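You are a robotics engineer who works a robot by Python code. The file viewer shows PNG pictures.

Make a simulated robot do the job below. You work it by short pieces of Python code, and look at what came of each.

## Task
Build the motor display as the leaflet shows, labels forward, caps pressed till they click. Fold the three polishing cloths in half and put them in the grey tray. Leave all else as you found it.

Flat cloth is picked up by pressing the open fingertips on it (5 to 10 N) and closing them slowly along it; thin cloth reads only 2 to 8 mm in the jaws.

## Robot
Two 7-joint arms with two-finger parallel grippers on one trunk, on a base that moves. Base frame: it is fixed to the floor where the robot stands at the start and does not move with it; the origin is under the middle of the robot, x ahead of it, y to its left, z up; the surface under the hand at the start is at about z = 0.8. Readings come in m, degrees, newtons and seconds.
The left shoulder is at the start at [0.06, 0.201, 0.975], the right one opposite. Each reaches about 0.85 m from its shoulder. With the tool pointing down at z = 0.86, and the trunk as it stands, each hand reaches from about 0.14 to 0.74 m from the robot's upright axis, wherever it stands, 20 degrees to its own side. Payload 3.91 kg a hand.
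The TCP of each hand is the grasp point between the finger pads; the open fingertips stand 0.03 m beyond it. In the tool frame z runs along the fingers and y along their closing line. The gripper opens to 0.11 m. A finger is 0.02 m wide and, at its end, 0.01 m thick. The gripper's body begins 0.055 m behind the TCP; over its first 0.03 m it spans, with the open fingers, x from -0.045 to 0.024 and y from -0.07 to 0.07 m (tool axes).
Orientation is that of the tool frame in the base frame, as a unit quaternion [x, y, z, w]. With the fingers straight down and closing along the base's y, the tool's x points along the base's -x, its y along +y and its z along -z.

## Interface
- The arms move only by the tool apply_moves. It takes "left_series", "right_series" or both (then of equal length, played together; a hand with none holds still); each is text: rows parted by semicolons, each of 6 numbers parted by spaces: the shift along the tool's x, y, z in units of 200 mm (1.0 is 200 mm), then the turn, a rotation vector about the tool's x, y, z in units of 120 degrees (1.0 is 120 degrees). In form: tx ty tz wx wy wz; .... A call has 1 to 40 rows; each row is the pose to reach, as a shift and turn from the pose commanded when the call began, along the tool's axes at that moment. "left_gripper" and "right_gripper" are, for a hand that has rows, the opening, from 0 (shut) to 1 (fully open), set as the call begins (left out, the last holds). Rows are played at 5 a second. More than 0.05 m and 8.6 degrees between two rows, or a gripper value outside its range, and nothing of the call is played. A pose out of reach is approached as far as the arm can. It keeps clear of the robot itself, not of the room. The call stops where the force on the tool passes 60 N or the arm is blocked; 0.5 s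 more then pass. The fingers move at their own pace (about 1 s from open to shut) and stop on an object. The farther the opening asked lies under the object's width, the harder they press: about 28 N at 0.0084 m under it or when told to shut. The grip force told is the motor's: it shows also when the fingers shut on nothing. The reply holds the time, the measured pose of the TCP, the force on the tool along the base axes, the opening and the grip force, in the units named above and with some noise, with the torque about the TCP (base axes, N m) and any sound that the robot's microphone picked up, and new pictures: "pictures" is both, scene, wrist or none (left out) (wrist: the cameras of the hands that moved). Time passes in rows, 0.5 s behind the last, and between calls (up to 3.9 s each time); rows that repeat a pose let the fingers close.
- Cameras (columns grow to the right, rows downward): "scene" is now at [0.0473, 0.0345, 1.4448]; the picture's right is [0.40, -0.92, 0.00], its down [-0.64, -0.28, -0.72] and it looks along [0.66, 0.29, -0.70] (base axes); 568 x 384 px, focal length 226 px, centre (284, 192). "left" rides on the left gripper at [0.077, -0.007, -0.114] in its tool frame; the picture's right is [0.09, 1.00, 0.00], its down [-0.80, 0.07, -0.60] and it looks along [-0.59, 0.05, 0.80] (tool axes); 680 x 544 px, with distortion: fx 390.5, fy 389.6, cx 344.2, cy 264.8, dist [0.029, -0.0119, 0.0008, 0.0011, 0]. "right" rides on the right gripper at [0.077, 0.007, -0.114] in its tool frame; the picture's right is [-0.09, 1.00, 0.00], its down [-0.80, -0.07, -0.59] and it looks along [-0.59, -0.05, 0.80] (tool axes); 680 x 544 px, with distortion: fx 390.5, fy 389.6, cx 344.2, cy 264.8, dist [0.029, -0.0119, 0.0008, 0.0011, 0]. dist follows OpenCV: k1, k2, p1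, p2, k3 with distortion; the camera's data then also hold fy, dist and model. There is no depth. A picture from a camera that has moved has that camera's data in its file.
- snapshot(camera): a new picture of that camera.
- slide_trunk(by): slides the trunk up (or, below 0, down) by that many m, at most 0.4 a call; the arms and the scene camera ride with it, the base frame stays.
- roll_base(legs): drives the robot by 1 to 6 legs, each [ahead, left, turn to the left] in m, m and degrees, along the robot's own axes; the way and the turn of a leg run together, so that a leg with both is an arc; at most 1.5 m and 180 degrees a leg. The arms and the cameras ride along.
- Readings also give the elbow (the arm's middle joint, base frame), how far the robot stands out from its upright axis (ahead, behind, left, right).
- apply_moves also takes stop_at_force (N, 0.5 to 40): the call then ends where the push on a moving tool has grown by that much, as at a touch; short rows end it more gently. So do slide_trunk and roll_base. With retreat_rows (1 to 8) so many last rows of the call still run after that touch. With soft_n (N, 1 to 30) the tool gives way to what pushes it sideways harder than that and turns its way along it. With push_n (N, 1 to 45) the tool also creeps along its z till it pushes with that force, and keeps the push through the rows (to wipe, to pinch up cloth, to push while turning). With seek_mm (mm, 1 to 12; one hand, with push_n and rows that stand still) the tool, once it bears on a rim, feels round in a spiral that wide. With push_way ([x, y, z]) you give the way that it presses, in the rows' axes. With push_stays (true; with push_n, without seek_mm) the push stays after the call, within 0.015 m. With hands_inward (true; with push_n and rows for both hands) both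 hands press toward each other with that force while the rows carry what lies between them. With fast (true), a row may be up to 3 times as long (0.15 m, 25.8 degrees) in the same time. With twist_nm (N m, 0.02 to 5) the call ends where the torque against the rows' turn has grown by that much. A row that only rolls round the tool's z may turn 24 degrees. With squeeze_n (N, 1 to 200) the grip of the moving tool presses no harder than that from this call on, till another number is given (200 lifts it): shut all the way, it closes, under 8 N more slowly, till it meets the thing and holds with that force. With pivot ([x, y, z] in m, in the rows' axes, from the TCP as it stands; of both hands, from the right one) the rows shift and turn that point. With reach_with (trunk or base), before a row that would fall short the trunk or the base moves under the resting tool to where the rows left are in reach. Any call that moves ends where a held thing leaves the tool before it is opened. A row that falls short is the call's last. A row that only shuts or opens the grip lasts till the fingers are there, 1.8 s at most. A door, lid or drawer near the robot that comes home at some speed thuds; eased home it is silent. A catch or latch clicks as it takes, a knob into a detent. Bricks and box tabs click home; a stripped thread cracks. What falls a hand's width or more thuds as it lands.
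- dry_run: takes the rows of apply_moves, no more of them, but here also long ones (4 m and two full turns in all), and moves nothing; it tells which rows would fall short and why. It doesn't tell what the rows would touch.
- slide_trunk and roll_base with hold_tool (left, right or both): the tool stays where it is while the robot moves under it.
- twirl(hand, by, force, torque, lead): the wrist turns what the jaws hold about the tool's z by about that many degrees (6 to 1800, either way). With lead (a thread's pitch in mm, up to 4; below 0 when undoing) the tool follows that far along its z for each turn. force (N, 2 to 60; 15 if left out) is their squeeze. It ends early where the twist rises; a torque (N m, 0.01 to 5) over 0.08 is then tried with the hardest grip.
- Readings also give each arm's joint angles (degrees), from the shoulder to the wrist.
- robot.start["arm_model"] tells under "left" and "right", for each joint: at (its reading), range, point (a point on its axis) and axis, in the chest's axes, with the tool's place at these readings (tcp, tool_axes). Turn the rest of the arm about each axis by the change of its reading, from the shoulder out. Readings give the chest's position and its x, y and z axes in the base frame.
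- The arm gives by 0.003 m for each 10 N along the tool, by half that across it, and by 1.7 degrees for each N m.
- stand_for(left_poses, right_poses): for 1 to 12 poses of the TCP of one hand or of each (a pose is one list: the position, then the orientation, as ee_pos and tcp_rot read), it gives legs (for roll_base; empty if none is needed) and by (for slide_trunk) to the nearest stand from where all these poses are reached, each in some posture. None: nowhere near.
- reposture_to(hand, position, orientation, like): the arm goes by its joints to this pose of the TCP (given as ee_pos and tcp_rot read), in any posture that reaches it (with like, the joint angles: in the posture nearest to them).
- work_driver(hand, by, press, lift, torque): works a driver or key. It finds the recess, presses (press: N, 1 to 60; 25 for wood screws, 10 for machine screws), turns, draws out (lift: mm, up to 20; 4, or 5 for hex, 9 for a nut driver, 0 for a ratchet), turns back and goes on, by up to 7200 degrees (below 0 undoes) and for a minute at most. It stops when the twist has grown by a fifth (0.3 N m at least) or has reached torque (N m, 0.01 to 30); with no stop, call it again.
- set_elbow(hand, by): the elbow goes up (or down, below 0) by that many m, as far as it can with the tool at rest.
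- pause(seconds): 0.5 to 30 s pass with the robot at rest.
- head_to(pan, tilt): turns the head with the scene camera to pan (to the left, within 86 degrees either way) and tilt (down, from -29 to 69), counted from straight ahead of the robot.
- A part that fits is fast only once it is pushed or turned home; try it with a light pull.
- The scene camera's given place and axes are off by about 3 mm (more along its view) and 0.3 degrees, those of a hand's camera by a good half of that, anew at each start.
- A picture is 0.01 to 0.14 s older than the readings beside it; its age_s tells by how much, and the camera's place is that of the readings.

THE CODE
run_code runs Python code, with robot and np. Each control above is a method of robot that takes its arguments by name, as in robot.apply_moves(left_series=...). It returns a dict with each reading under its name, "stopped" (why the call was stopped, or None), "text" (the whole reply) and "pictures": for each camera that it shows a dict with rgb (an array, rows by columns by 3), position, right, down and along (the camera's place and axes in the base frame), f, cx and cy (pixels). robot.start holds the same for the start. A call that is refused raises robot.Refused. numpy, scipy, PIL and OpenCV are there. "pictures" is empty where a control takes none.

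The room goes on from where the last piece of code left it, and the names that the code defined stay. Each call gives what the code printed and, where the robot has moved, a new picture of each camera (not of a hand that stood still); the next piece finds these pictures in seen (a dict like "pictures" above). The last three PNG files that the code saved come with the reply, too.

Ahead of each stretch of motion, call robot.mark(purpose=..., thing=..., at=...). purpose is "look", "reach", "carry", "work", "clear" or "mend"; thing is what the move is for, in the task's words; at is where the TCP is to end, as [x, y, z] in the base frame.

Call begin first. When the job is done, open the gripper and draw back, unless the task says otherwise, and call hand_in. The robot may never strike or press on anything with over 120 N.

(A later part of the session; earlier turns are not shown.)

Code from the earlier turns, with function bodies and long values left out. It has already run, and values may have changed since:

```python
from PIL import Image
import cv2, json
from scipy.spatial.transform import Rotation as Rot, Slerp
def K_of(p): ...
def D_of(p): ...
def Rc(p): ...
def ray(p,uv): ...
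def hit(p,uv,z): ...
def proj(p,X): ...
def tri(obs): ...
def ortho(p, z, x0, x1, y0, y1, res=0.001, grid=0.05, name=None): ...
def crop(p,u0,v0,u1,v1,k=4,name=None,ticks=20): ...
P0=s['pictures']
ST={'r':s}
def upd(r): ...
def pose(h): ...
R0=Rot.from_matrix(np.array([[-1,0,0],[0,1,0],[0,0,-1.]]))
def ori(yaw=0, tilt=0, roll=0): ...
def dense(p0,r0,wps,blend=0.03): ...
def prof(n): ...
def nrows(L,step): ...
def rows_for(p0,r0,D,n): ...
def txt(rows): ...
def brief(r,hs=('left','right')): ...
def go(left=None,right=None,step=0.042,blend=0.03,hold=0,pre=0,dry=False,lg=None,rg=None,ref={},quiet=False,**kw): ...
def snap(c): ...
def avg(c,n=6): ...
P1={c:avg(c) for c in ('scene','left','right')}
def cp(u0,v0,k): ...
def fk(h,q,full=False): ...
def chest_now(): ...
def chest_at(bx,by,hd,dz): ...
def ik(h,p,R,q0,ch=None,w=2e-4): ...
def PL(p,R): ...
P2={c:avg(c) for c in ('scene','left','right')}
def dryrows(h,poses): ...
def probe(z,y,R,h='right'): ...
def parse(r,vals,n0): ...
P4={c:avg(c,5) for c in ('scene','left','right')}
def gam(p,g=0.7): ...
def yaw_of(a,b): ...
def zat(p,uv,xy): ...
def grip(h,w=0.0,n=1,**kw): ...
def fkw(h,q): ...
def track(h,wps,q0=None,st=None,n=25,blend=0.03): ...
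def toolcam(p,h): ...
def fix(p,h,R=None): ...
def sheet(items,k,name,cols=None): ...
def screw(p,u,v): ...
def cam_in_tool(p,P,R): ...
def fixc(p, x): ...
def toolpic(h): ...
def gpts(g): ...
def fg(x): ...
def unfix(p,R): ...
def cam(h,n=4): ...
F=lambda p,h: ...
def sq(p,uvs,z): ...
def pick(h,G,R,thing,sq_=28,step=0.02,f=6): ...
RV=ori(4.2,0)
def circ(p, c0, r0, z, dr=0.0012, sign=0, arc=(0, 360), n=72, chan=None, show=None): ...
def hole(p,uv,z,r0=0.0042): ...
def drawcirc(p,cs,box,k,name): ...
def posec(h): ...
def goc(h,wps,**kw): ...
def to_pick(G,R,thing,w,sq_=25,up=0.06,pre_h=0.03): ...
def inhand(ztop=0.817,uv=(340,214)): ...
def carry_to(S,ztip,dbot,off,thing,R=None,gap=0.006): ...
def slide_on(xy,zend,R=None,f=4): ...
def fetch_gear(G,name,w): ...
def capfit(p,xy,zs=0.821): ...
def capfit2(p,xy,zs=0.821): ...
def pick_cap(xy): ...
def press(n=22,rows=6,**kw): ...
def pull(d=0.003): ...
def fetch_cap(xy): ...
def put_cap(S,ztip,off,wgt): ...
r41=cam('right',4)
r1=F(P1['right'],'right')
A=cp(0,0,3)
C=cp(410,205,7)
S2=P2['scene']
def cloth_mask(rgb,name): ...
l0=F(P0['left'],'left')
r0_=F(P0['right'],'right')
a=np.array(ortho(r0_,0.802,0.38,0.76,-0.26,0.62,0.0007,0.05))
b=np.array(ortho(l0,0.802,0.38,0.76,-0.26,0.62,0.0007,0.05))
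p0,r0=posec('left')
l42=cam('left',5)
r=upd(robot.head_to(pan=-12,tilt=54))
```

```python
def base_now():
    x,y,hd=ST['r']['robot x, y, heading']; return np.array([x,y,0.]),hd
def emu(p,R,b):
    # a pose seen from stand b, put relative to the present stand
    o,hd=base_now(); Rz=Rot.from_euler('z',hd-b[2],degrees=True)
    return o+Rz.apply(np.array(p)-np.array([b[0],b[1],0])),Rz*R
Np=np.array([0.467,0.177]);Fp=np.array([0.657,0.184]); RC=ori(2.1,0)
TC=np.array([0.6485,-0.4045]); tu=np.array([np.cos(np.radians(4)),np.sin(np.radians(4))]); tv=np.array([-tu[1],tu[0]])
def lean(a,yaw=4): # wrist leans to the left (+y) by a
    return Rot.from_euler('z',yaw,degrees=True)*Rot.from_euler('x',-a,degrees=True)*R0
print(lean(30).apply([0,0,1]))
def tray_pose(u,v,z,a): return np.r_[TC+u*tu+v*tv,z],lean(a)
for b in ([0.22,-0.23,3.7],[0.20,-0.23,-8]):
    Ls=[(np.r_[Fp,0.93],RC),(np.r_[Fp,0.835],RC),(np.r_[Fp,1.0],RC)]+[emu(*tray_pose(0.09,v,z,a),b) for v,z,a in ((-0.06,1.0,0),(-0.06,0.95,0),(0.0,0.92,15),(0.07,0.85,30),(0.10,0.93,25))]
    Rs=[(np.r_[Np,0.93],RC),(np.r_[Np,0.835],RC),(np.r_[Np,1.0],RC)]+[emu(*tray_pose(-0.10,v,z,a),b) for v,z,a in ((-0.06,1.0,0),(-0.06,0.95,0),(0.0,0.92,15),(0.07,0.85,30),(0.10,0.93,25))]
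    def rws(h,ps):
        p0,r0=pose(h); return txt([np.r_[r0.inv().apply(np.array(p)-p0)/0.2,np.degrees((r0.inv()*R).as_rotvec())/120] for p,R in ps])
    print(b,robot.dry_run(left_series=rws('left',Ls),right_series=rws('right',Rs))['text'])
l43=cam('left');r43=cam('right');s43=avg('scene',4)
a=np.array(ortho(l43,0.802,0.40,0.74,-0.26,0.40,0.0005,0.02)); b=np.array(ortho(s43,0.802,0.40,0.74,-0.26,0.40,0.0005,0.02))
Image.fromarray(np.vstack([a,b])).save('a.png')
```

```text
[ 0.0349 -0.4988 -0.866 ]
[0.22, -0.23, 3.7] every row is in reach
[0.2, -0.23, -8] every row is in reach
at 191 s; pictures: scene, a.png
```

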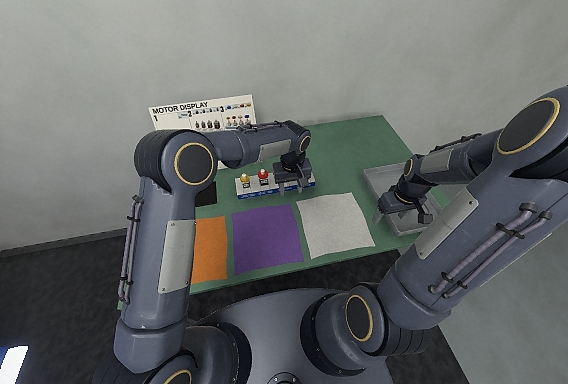

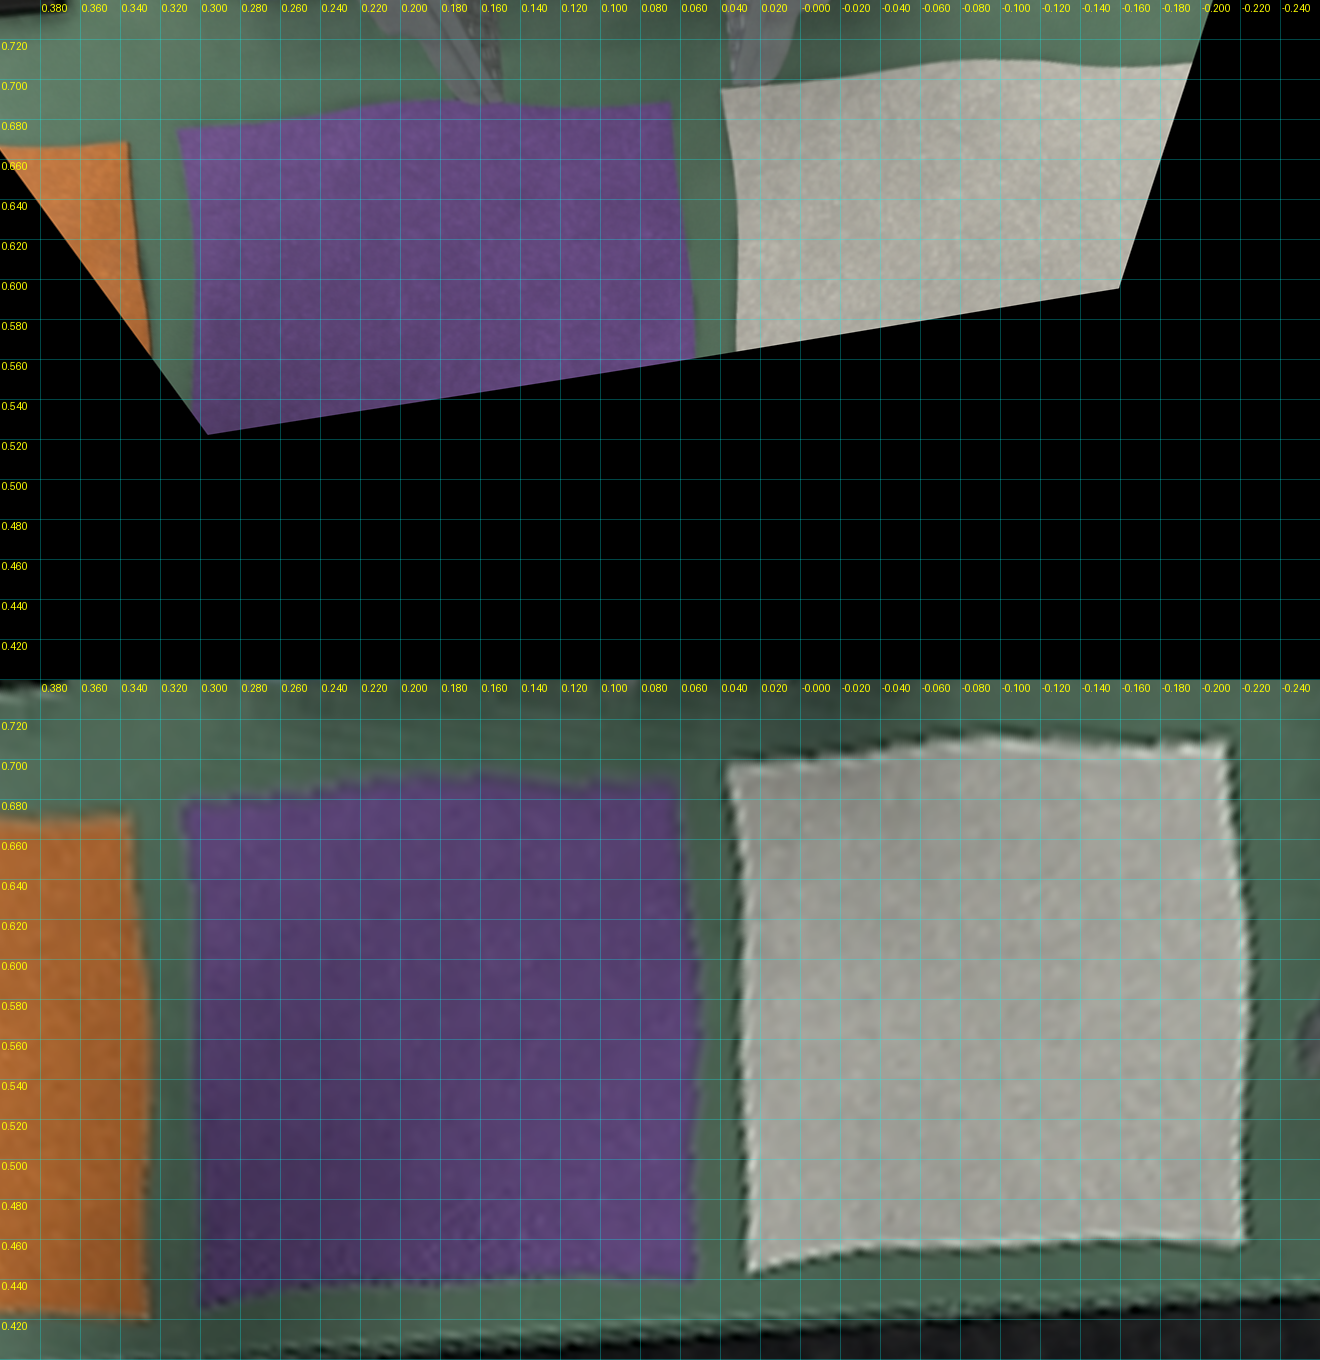

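```python
def seg(a,b,c,d):
    t=np.linspace(0,1,30); A=a+(b-a)*t[:,None];B=c+(d-c)*t[:,None]
    return np.linalg.norm(A[:,None]-B[None],axis=2).min()
def links(h):
    c,A=chest_now(); P,M,pts=fk(h,ST['r'][h+'_joint angles'],True); W=(A@pts.T).T+c; P=A@P+c; M=A@M
    return [(W[1],W[3]),(W[3],W[5]),(W[5],P-0.1*M[:,2])]
def armgap():
    return np.array([[seg(*a,*b) for b in links('right')] for a in links('left')]).round(3)
# does the dry run see the other arm?
print(robot.dry_run(left_series=rws('left',[(np.r_[Np+[0.06,0],0.9],RC)]),right_series=rws('right',[(np.r_[Np,0.9],RC)]))['text'])
def go2(LW,RW,**kw):
    return go(LW,RW,ref={'left':posec('left'),'right':posec('right')},**kw)
Fp=np.array([0.659,0.184])
LW=[(np.r_[Fp,0.93],RC),(np.r_[Fp,0.85],RC)]
RW=[(np.r_[Np+[0,-0.05],0.91],RC),(np.r_[Np,0.85],RC)]
go2(LW,RW,dry=True)
robot.mark(purpose='reach',thing='purple polishing cloth',at=[0.659,0.184,0.85])
r=go2(LW,RW,lg=0.05,rg=0.05,step=0.04); print(armgap())
```

```text
right hand would fall short: row 1 (row 1: the arm would meet the other arm; short by 0.086 m and 0.0 degrees; another posture of the arm reaches the last pose; with reach_with the robot looks for a place from which the rows are in reach)
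12 rows; every row is in reach
t 193.8 stopped: None
  left [0.6586, 0.1854, 0.8505] z [ 0.004  0.002 -1.   ] y [-0.042  0.999  0.002] F [1.2, 0.4, 0.0] T [-0.06, 0.15, 0.0] w 0.0502 gf 0.0 q [-20.4, 72.9, 1.9, 73.6, -30.1, 44.8, 43.4]
  right [0.467, 0.1782, 0.8499] z [ 0.002 -0.002 -1.   ] y [-0.034  0.999 -0.002] F [-0.1, -0.5, -0.1] T [0.06, -0.02, -0.01] w 0.0498 gf 0.1 q [-44.0, 63.1, -18.0, 117.5, -3.7, 12.0, 39.3]
  # left joints allow a turn about the tool's z of: [230.0, -150.0]
  # right joints allow a turn about the tool's z of: [200.0, -270.0]
  # stops so far: 1, the hardest at 81 N
[[0.222 0.183 0.255]
 [0.222 0.153 0.164]
 [0.39  0.191 0.191]]
at 194 s; pictures: scene, right, left
```

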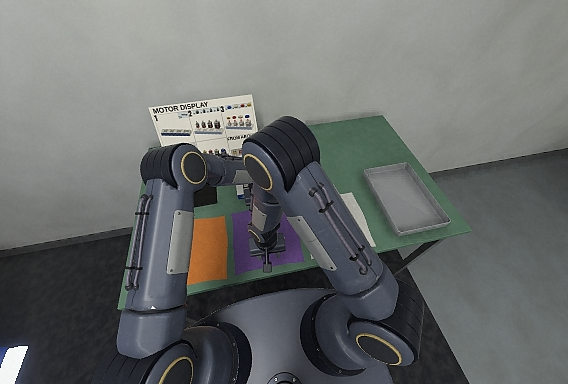

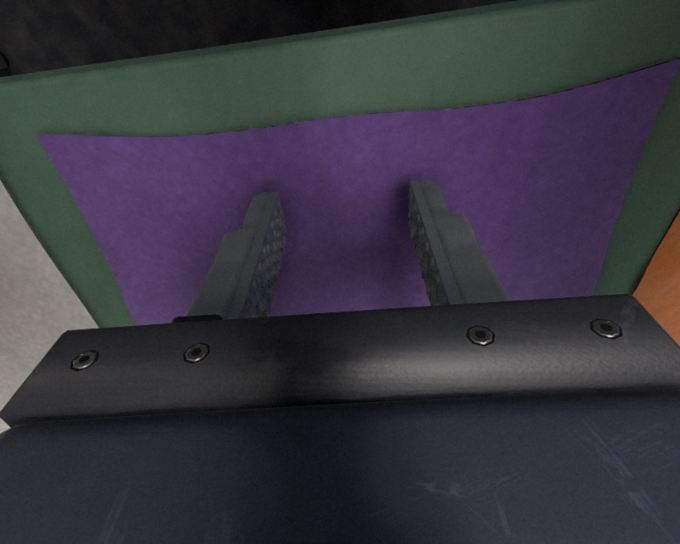

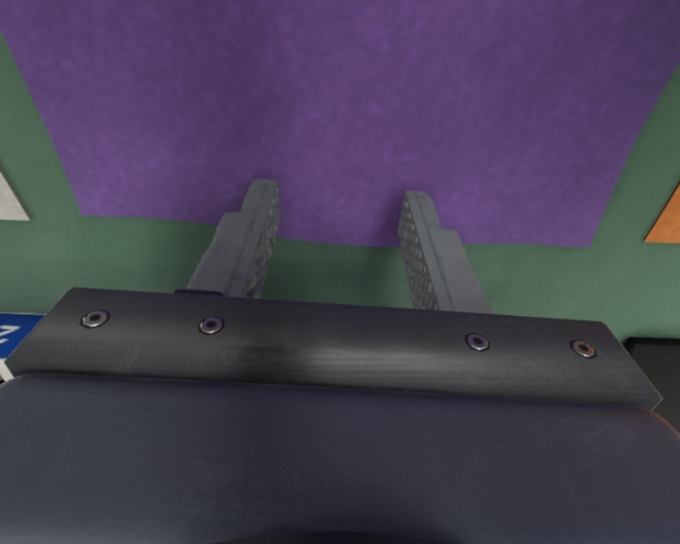

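```python
l44=cam('left');r44=cam('right')
q=hit(l44,[(81,214),(592,247)],0.802);print(q,q.mean(0)); q=hit(r44,[(38,134),(679,60)],0.802);print(q,q.mean(0))
def both(n,**kw):
    z=txt(np.zeros((n,6))); r=upd(robot.apply_moves(left_series=z,right_series=z,**kw)); brief(r); return r
robot.mark(purpose='work',thing='purple polishing cloth',at=[0.659,0.184,0.834])
r=both(8,push_n=7)
```

```text
[[0.6882 0.0667 0.802 ]
 [0.6752 0.3131 0.802 ]] [0.6817 0.1899 0.802 ]
[[0.4372 0.0569 0.802 ]
 [0.4244 0.2994 0.802 ]] [0.4308 0.1781 0.802 ]
t 195.9 stopped: None
  left [0.6586, 0.1847, 0.8314] z [ 0.006  0.    -1.   ] y [-0.042  0.999 -0.   ] F [-1.1, 0.8, 8.6] T [-0.09, 0.08, 0.0] w 0.0502 gf 0.0 q [-20.0, 75.5, 1.3, 72.4, -30.3, 43.3, 43.4]
  right [0.4662, 0.1784, 0.8333] z [ 0.002 -0.002 -1.   ] y [-0.034  0.999 -0.002] F [-0.2, -0.2, 0.0] T [0.02, -0.02, 0.0] w 0.0498 gf 0.0 q [-43.0, 66.2, -17.7, 116.5, -3.6, 9.9, 39.3]
  # left joints allow a turn about the tool's z of: [230.0, -130.0]
  # right joints allow a turn about the tool's z of: [200.0, -270.0]
  # stops so far: 1, the hardest at 81 N
at 196 s; pictures: scene, right, left
```

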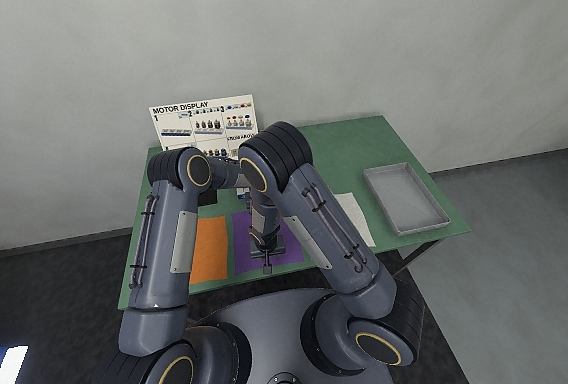

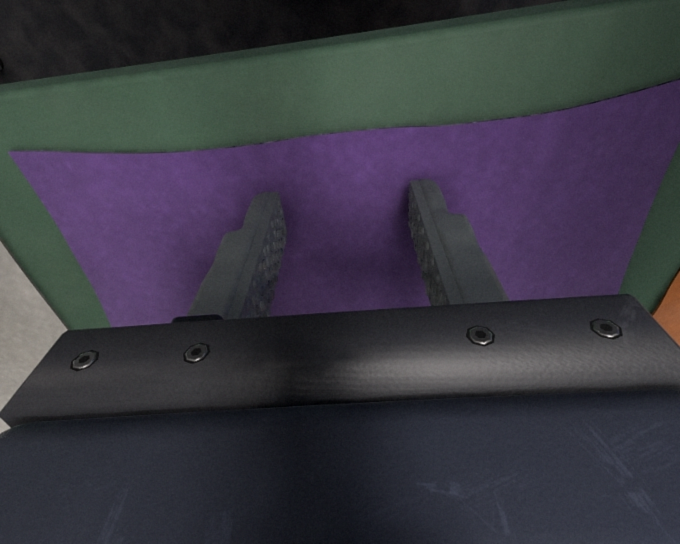

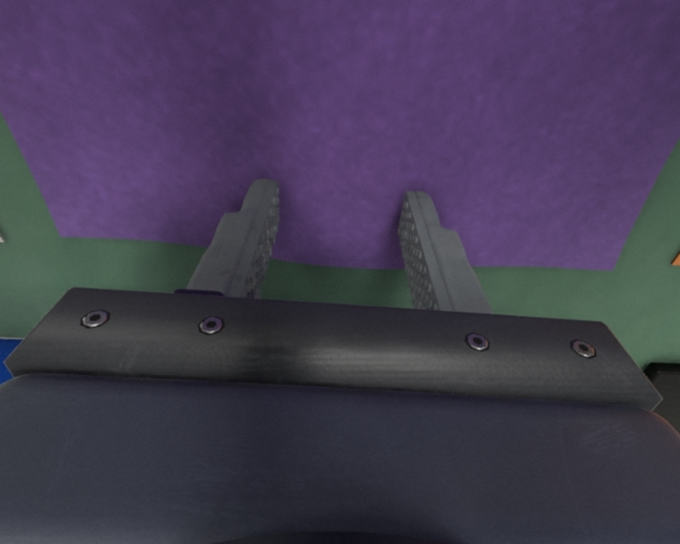

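```python
r=both(4,push_n=7)
```

```text
t 196.9 stopped: None
  left [0.6586, 0.1847, 0.8314] z [ 0.004  0.    -1.   ] y [-0.042  0.999 -0.   ] F [-1.0, 0.6, 6.8] T [-0.07, 0.07, 0.0] w 0.0502 gf 0.0 q [-20.0, 75.5, 1.3, 72.3, -30.2, 43.3, 43.4]
  right [0.4669, 0.1784, 0.831] z [ 0.002  0.    -1.   ] y [-0.034  0.999 -0.   ] F [0.4, 0.4, 7.0] T [0.03, 0.06, -0.01] w 0.0498 gf 0.1 q [-42.7, 66.5, -17.6, 116.3, -3.6, 9.5, 39.1]
  # left joints allow a turn about the tool's z of: [230.0, -120.0]
  # right joints allow a turn about the tool's z of: [200.0, -270.0]
  # stops so far: 1, the hardest at 81 N
at 197 s; pictures: scene
```

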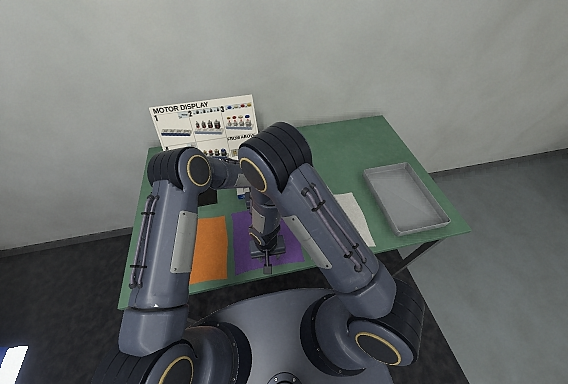

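```python
r=both(10,push_n=7,left_gripper=0.0,right_gripper=0.0,squeeze_n=7)
l45=cam('left');r45=cam('right')
Image.fromarray(np.hstack([np.array(crop(gam(p),220,90,460,320,3,ticks=20)) for p in (l45,r45)])).save('a.png')
```

```text
t 203.2 stopped: None
  left [0.6592, 0.1839, 0.8315] z [ 0.004 -0.006 -1.   ] y [-0.034  0.999 -0.006] F [0.6, -0.6, 8.9] T [-0.11, 0.1, 0.02] w 0.0103 gf 7.4 q [-19.7, 75.4, 1.6, 72.3, -30.1, 43.2, 42.7]
  right [0.4672, 0.1782, 0.831] z [-0.004 -0.002 -1.   ] y [-0.034  0.999 -0.002] F [0.1, -1.2, 5.6] T [-0.02, 0.02, 0.0] w 0.0106 gf 8.3 q [-42.4, 66.5, -17.4, 116.0, -3.7, 10.1, 38.9]
  # left joints allow a turn about the tool's z of: [230.0, -120.0]
  # right joints allow a turn about the tool's z of: [200.0, -270.0]
  # stops so far: 1, the hardest at 81 N
at 203 s; pictures: scene, right, left, a.png
```

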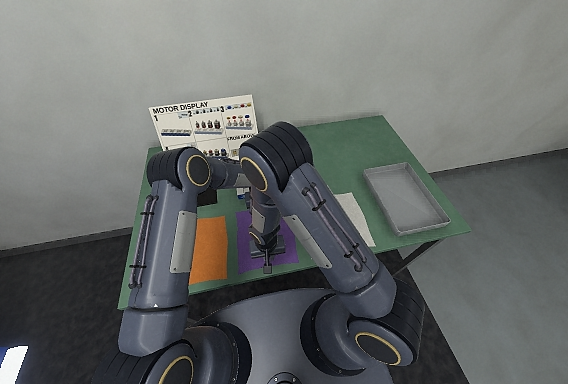

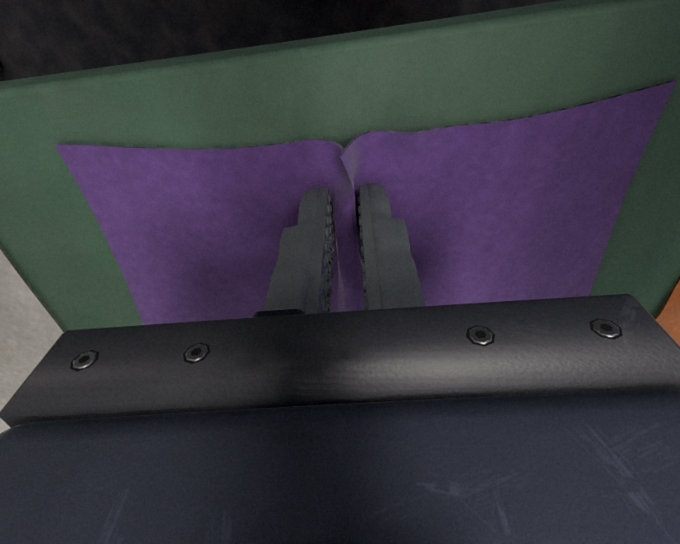

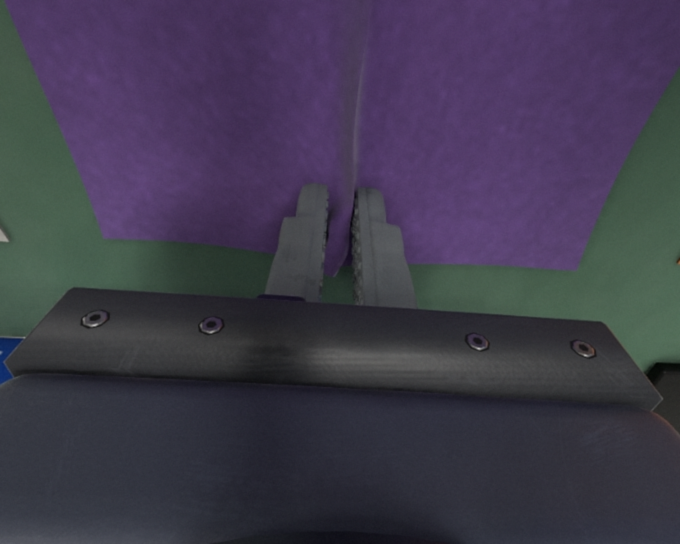

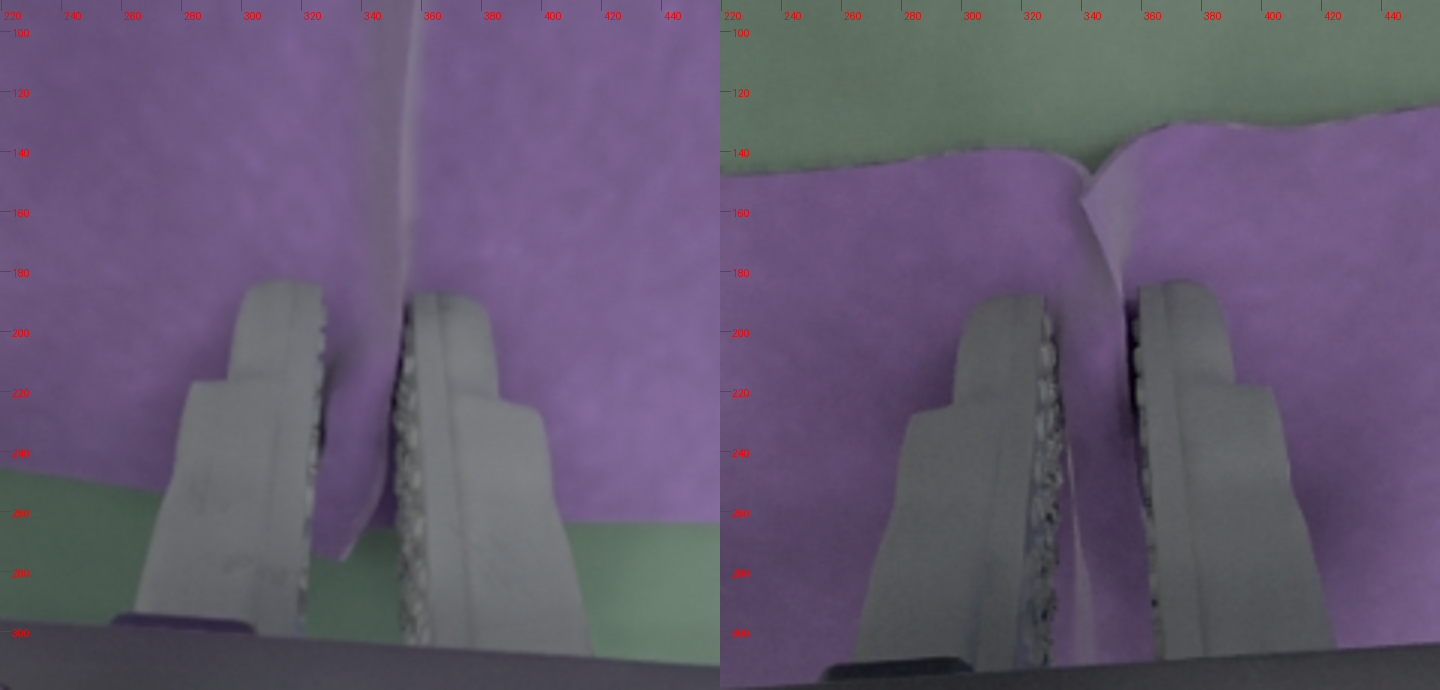

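```python
r=both(2,left_gripper=0.0,right_gripper=0.0,squeeze_n=22)
l45=cam('left');r45=cam('right')
Image.fromarray(np.hstack([np.array(crop(gam(p),220,90,460,320,3,ticks=20)) for p in (l45,r45)])).save('a.png')
```

```text
t 204.6 stopped: None
  left [0.659, 0.1828, 0.8326] z [ 0.002 -0.006 -1.   ] y [-0.034  0.999 -0.006] F [-0.8, -2.4, 10.9] T [-0.22, 0.2, 0.0] w 0.0046 gf 26.6 q [-19.8, 75.5, 1.6, 72.0, -29.9, 43.5, 42.7]
  right [0.4671, 0.1782, 0.831] z [ 0.002  0.    -1.   ] y [-0.036  0.999 -0.   ] F [0.3, -0.7, 7.5] T [-0.01, 0.05, -0.01] w 0.0095 gf 18.7 q [-42.7, 66.6, -17.6, 116.1, -3.7, 9.7, 39.0]
  # left joints allow a turn about the tool's z of: [230.0, -120.0]
  # right joints allow a turn about the tool's z of: [200.0, -270.0]
  # stops so far: 1, the hardest at 81 N
at 205 s; pictures: scene, left, a.png
```

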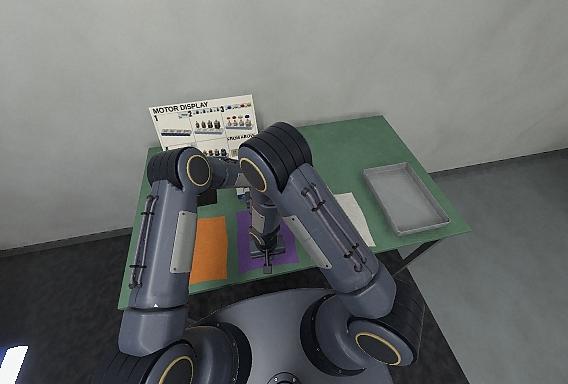

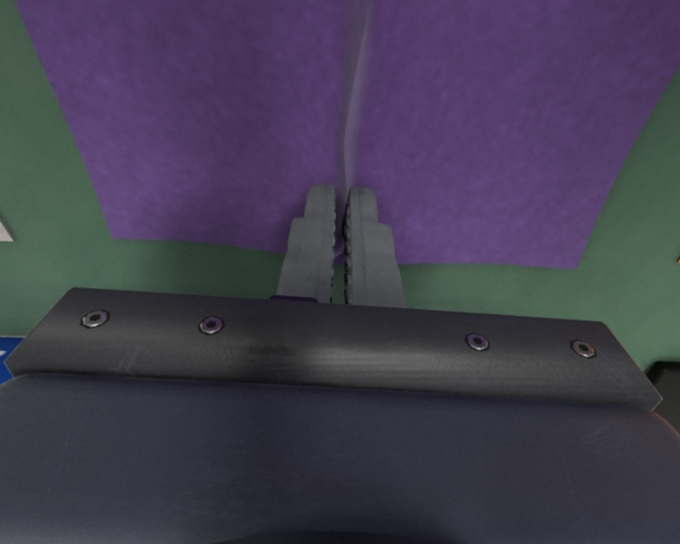

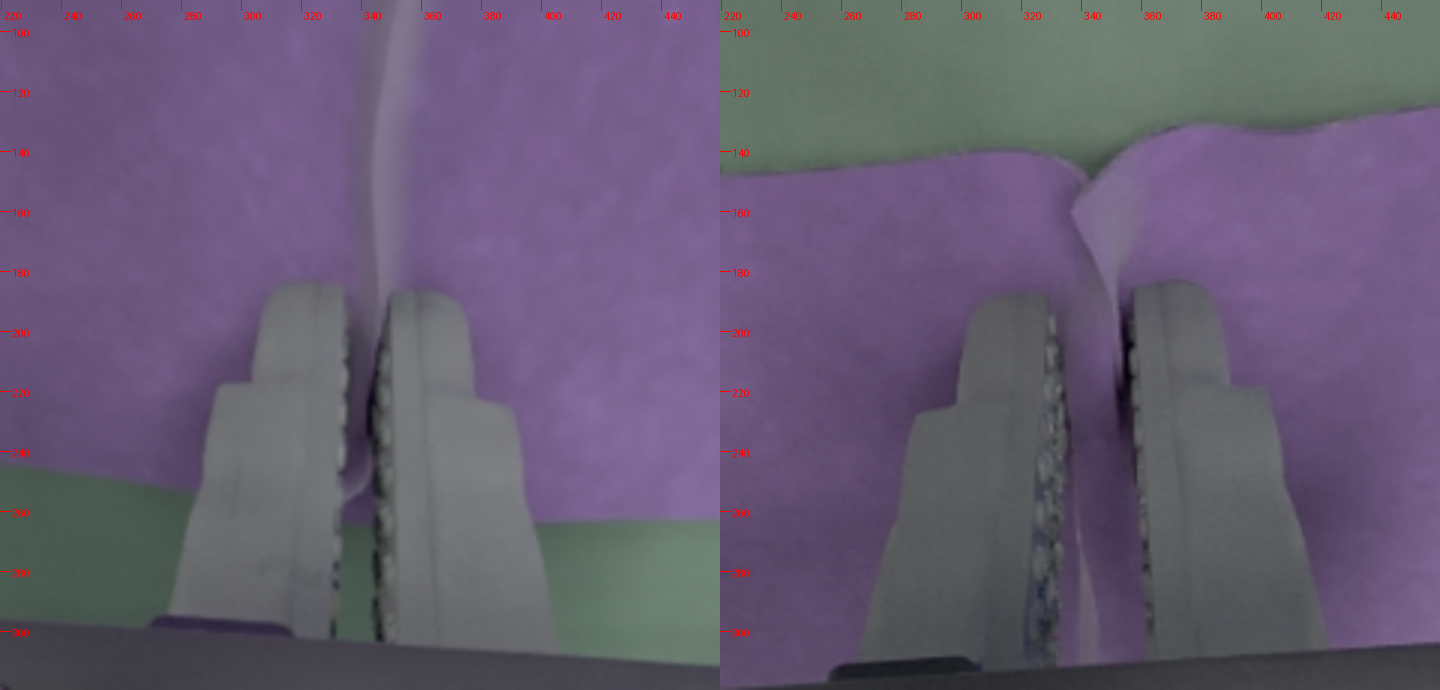

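```python
pl,rl=posec('left');pr,rr=posec('right')
robot.mark(purpose='work',thing='purple polishing cloth',at=[0.658,0.184,1.0])
LW=[(np.array([pl[0]-0.0015,0.184,1.0]),RC)];RW=[(np.array([pr[0]+0.0015,0.178,1.0]),RC)]
go2(LW,RW,dry=True,step=0.022)
r=go2(LW,RW,step=0.022); print(armgap())
```

```text
10 rows; every row is in reach
t 207.7 stopped: None
  left [0.6574, 0.1855, 0.9953] z [-0.008  0.008 -1.   ] y [-0.036  0.999  0.008] F [0.9, 0.4, 0.0] T [-0.06, 0.13, 0.0] w 0.0023 gf 20.7 q [-24.2, 57.3, 4.3, 74.6, -25.2, 60.6, 40.3]
  right [0.4684, 0.1776, 0.9974] z [ 0.002  0.002 -1.   ] y [-0.036  0.999  0.002] F [-0.3, -0.6, -0.2] T [0.1, -0.04, 0.0] w 0.0091 gf 19.6 q [-53.1, 37.9, -22.0, 118.9, -5.3, 36.6, 40.0]
  # left joints allow a turn about the tool's z of: [230.0, -160.0]
  # right joints allow a turn about the tool's z of: [190.0, -260.0]
  # stops so far: 1, the hardest at 81 N
[[0.335 0.218 0.224]
 [0.333 0.142 0.142]
 [0.427 0.191 0.19 ]]
at 208 s; pictures: scene, right, left
```

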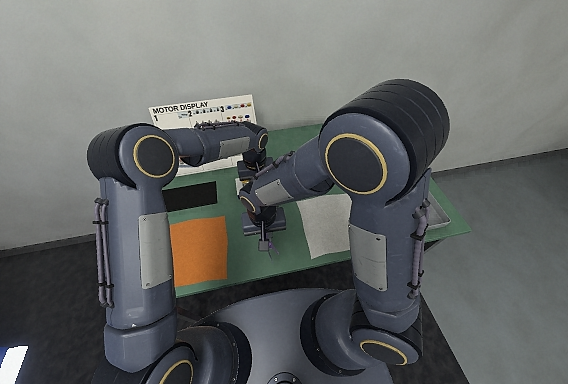

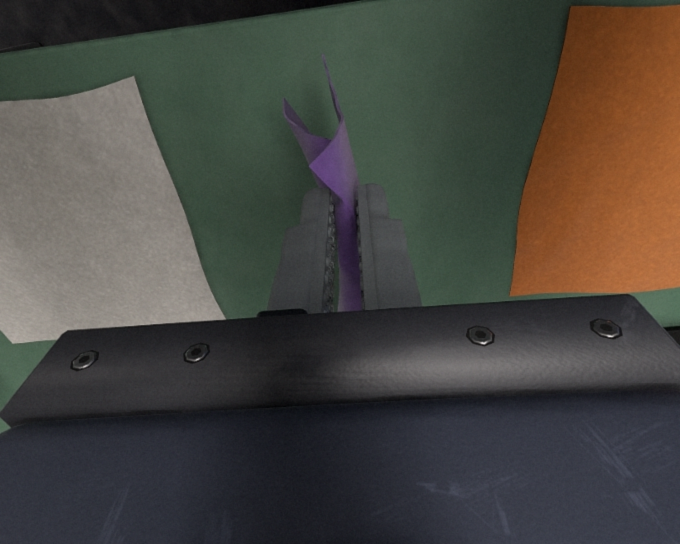

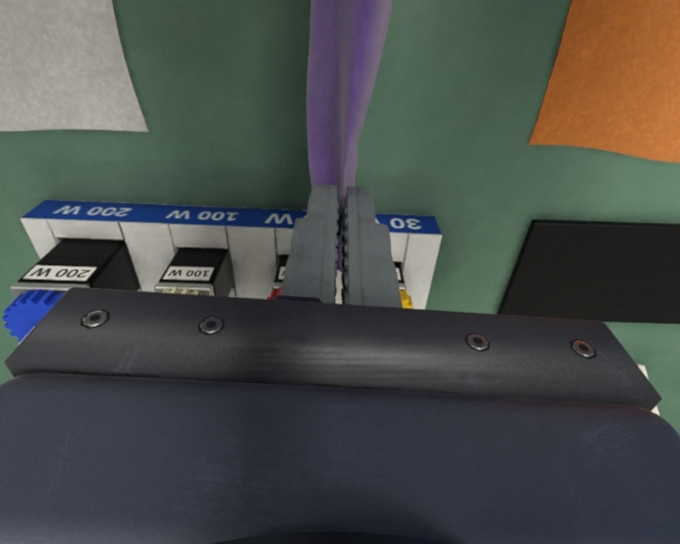

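```python
def drive_to(x,y,hd=None):
    o,h0=base_now(); d=Rot.from_euler('z',-h0,degrees=True).apply(np.array([x,y,0])-o)
    r=upd(robot.roll_base(legs=[[float(d[0]),float(d[1]),0.0 if hd is None else float(hd-h0)]])); brief(r); print(r['robot x, y, heading'],r['chest position']); return r
robot.mark(purpose='carry',thing='purple polishing cloth',at=[0.745,-0.22,1.0])
r=drive_to(0.22,-0.23)
```

```text
t 211.5 stopped: None
  left [0.7437, -0.2089, 0.9952] z [-0.008  0.008 -1.   ] y [-0.044  0.999  0.008] F [0.7, 0.3, 0.1] T [-0.05, 0.09, 0.0] w 0.0023 gf 21.0 q [-24.2, 57.3, 4.3, 74.6, -25.2, 60.6, 40.3]
  right [0.5547, -0.2183, 0.9976] z [-0.002  0.004 -1.   ] y [-0.044  0.999  0.004] F [-0.1, -0.4, -0.3] T [0.04, -0.01, 0.0] w 0.0091 gf 20.0 q [-52.9, 37.9, -22.0, 118.8, -5.2, 36.8, 39.9]
  # stops so far: 1, the hardest at 81 N
[0.2182, -0.22, 3.7] [0.2227, -0.2215, 1.1453]
at 212 s; pictures: scene, right, left
```

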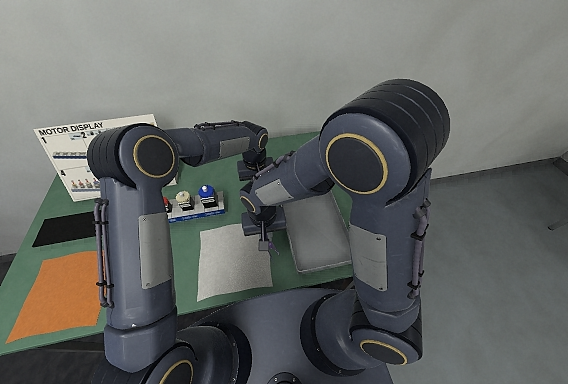

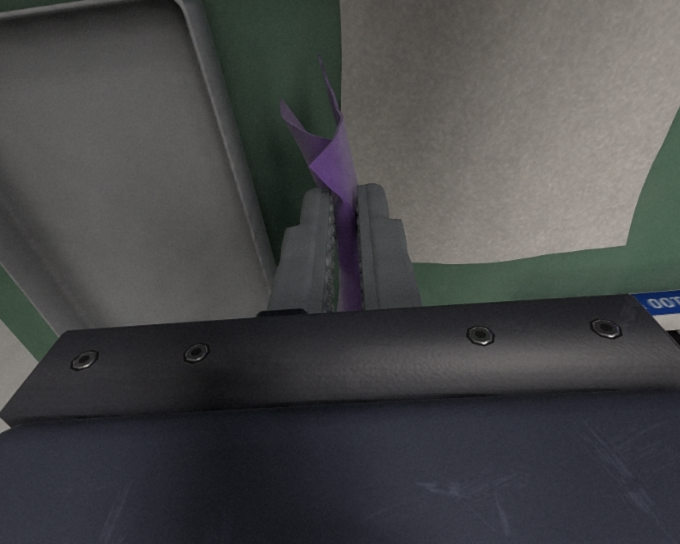

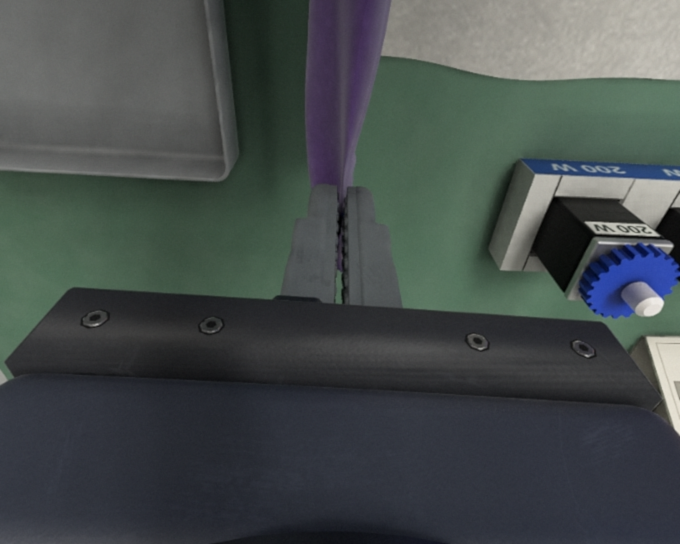

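```python
ZF=0.804
def tpose(u,v,hh,a):
    R=lean(a); return np.r_[TC+u*tu+v*tv,ZF+hh]-R.apply([0,0,0.03]),R
def pair(path,uF,uN,**kw):
    LW=[tpose(uF,*w) for w in path]; RW=[tpose(uN,*w) for w in path]
    return go2(LW,RW,**kw)
pl,_=posec('left');pr,_=posec('right'); sp=np.linalg.norm((pl-pr)[:2]); print(sp)
uN=-0.098;uF=uN+sp
path=[(0.13,0.18,3),(-0.06,0.178,12),(-0.076,0.13,14)]
lay=[(-0.072,0.108,14),(-0.04,0.092,20),(-0.008,0.064,27),(0.02,0.036,33),(0.037,0.018,36)]
pair(path+lay,uF,uN,dry=True,step=0.03,blend=0.02)
robot.mark(purpose='carry',thing='purple polishing cloth',at=tpose(uF,*path[-1])[0].tolist())
r=pair(path,uF,uN,step=0.028,blend=0.025); print(armgap())
```

```text
0.1891444364187671
18 rows; every row is in reach
t 216.3 stopped: None
  left [0.7453, -0.4665, 0.9637] z [ 0.012 -0.238 -0.971] y [-0.069  0.969 -0.238] F [0.7, 0.5, -0.4] T [-0.05, 0.11, -0.03] w 0.0023 gf 20.7 q [-39.8, 85.7, 10.2, 34.9, -16.4, 64.6, 48.7]
  right [0.5549, -0.4798, 0.9632] z [ 0.018 -0.242 -0.97 ] y [-0.068  0.968 -0.242] F [0.0, -0.5, 0.0] T [0.06, 0.0, 0.0] w 0.0091 gf 19.0 q [-33.9, 29.8, -44.9, 133.9, -34.9, 23.7, 25.8]
  # left joints allow a turn about the tool's z of: [230.0, -130.0]
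  # right joints allow a turn about the tool's z of: [230.0, -220.0]
  # stops so far: 1, the hardest at 81 N
[[0.291 0.236 0.251]
 [0.289 0.154 0.154]
 [0.398 0.192 0.191]]
at 217 s; pictures: scene, right, left
```

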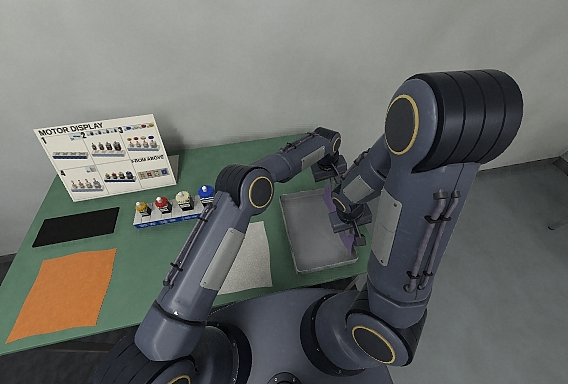

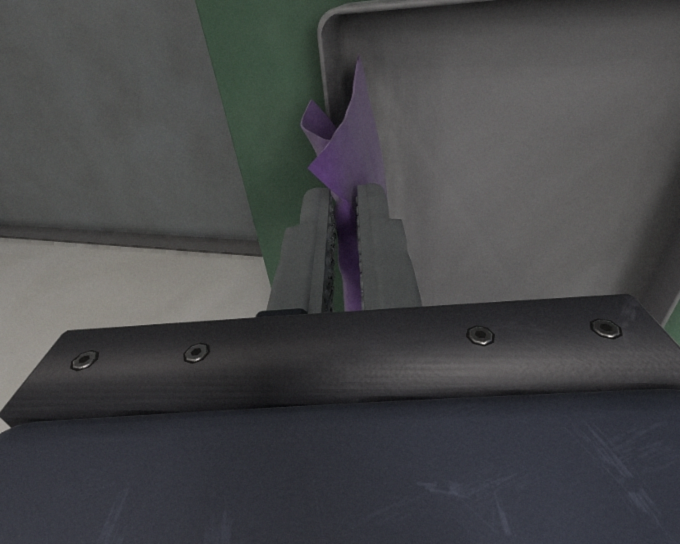

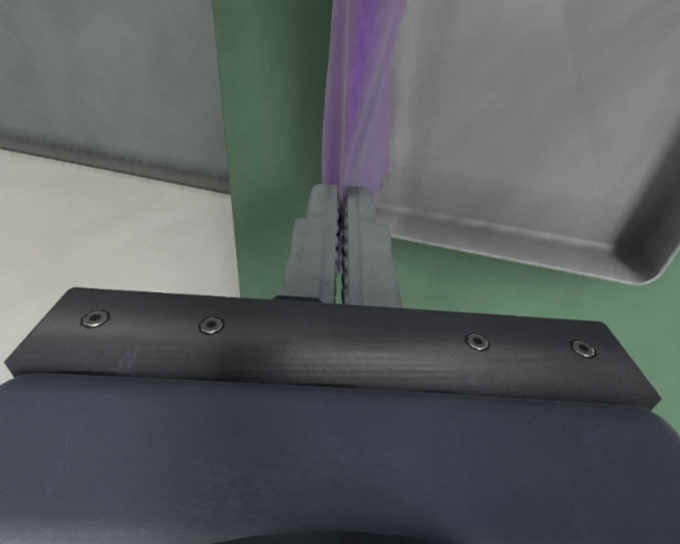

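```python
r46=cam('right');l46=cam('left');s46=avg('scene',4)
crop(gam(r46),260,0,420,200,6,'a.png',10)
crop(gam(s46),300,160,400,280,8,'b.png',10)
for uv in ((310,100),(359,57),(301,122),(308,168)):
    for z in (0.83,0.845,0.88,0.94):
        q=hit(r46,uv,z); print(uv,z,np.round([(q[:2]-TC)@tu,(q[:2]-TC)@tv],3),end=' | ')
    print()
q=hit(r46,[(319,30),(324,110)],0.841); print((q[:,:2]-TC)@tv)
```

```text
(310, 100) 0.83 [-0.114 -0.123] | (310, 100) 0.845 [-0.117 -0.117] | (310, 100) 0.88 [-0.126 -0.104] | (310, 100) 0.94 [-0.141 -0.083] | 
(359, 57) 0.83 [-0.135 -0.091] | (359, 57) 0.845 [-0.138 -0.087] | (359, 57) 0.88 [-0.143 -0.079] | (359, 57) 0.94 [-0.153 -0.065] | 
(301, 122) 0.83 [-0.101 -0.131] | (301, 122) 0.845 [-0.105 -0.125] | (301, 122) 0.88 [-0.116 -0.111] | (301, 122) 0.94 [-0.134 -0.087] | 
(308, 168) 0.83 [-0.07 -0.13] | (308, 168) 0.845 [-0.076 -0.125] | (308, 168) 0.88 [-0.091 -0.111] | (308, 168) 0.94 [-0.117 -0.087] | 
[-0.1085 -0.1107]
at 217 s; pictures: a.png, b.png
```

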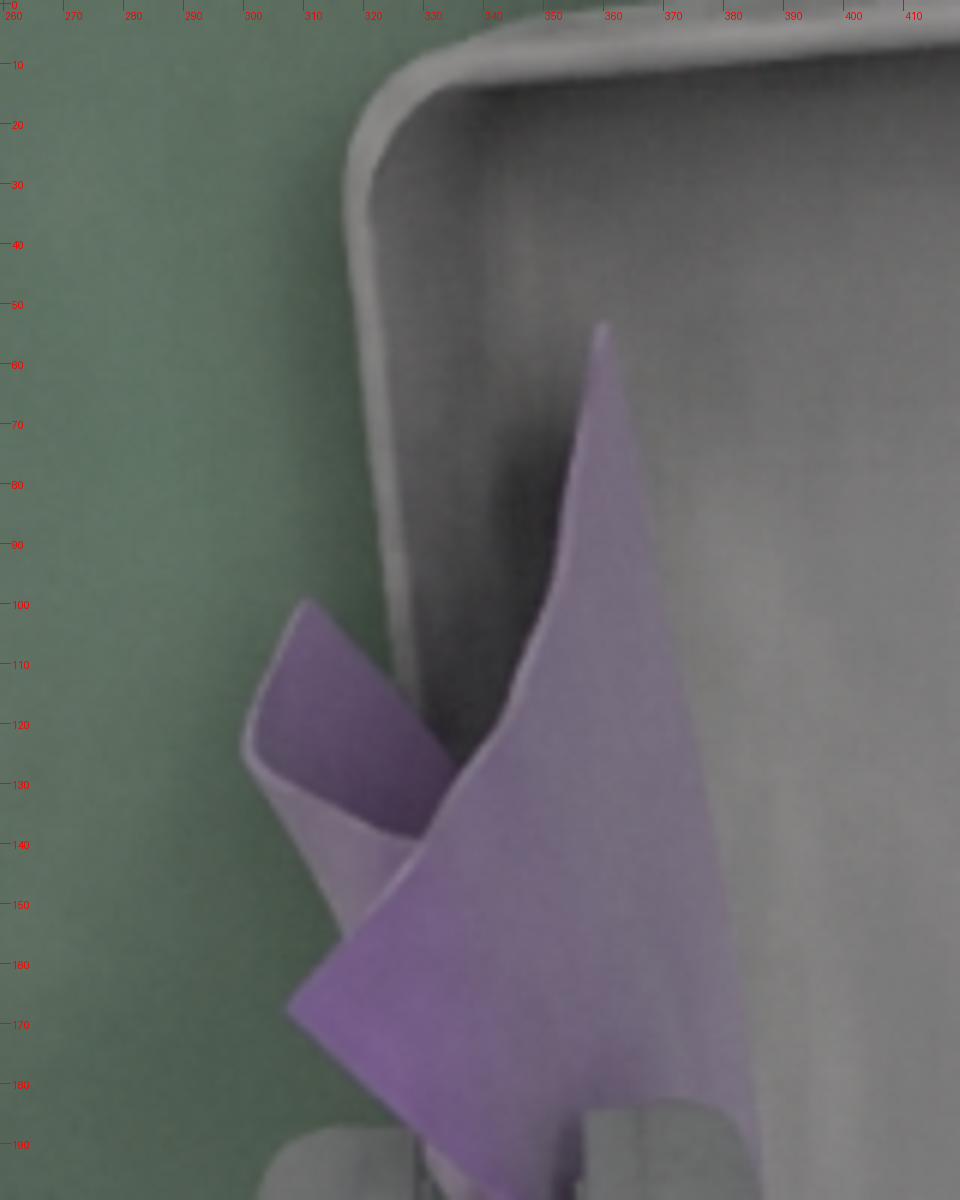

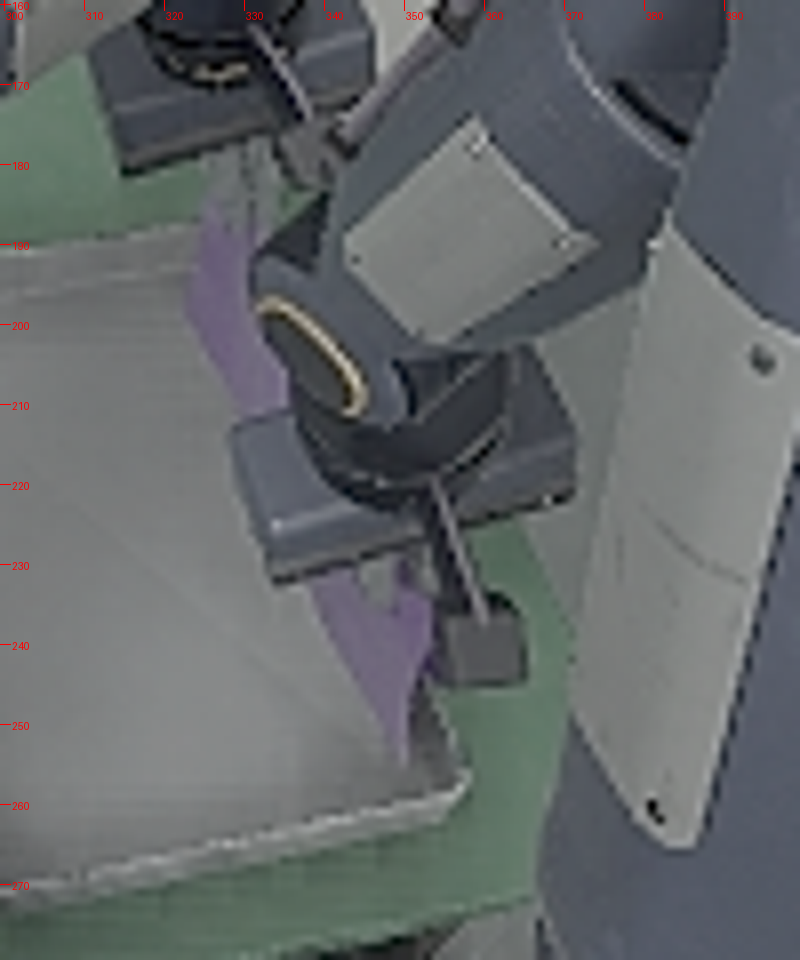

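```python
uN=-0.093;uF=uN+sp
lay=[(-0.052,0.128,14),(-0.038,0.104,17),(-0.012,0.08,23),(0.016,0.05,30),(0.043,0.019,36)]
robot.mark(purpose='carry',thing='purple polishing cloth',at=tpose(uF,*lay[-1])[0].tolist())
pair(lay,uF,uN,dry=True,step=0.014,blend=0.012)
r=pair(lay,uF,uN,step=0.014,blend=0.012); print(armgap())
s47=avg('scene',4);crop(gam(s47),260,160,380,290,7,'a.png',10)
```

```text
15 rows; every row is in reach
t 220.8 stopped: None
  left [0.7405, -0.3375, 0.8463] z [ 0.038 -0.59  -0.806] y [-0.059  0.804 -0.591] F [1.4, 0.3, -0.2] T [-0.02, 0.17, -0.11] w 0.0023 gf 20.7 q [-6.8, 81.0, 23.4, 73.1, -17.4, 24.7, 25.8]
  right [0.5524, -0.35, 0.8471] z [ 0.039 -0.583 -0.811] y [-0.055  0.809 -0.585] F [0.1, -0.9, 0.5] T [0.12, 0.01, -0.01] w 0.0091 gf 19.5 q [-56.6, 77.4, -33.9, 117.6, -19.7, 27.6, 57.1]
  # left joints allow a turn about the tool's z of: [230.0, -190.0]
  # right joints allow a turn about the tool's z of: [120.0, -270.0]
  # stops so far: 1, the hardest at 81 N
[[0.202 0.18  0.283]
 [0.235 0.174 0.175]
 [0.401 0.189 0.189]]
at 221 s; pictures: scene, right, left, a.png
```

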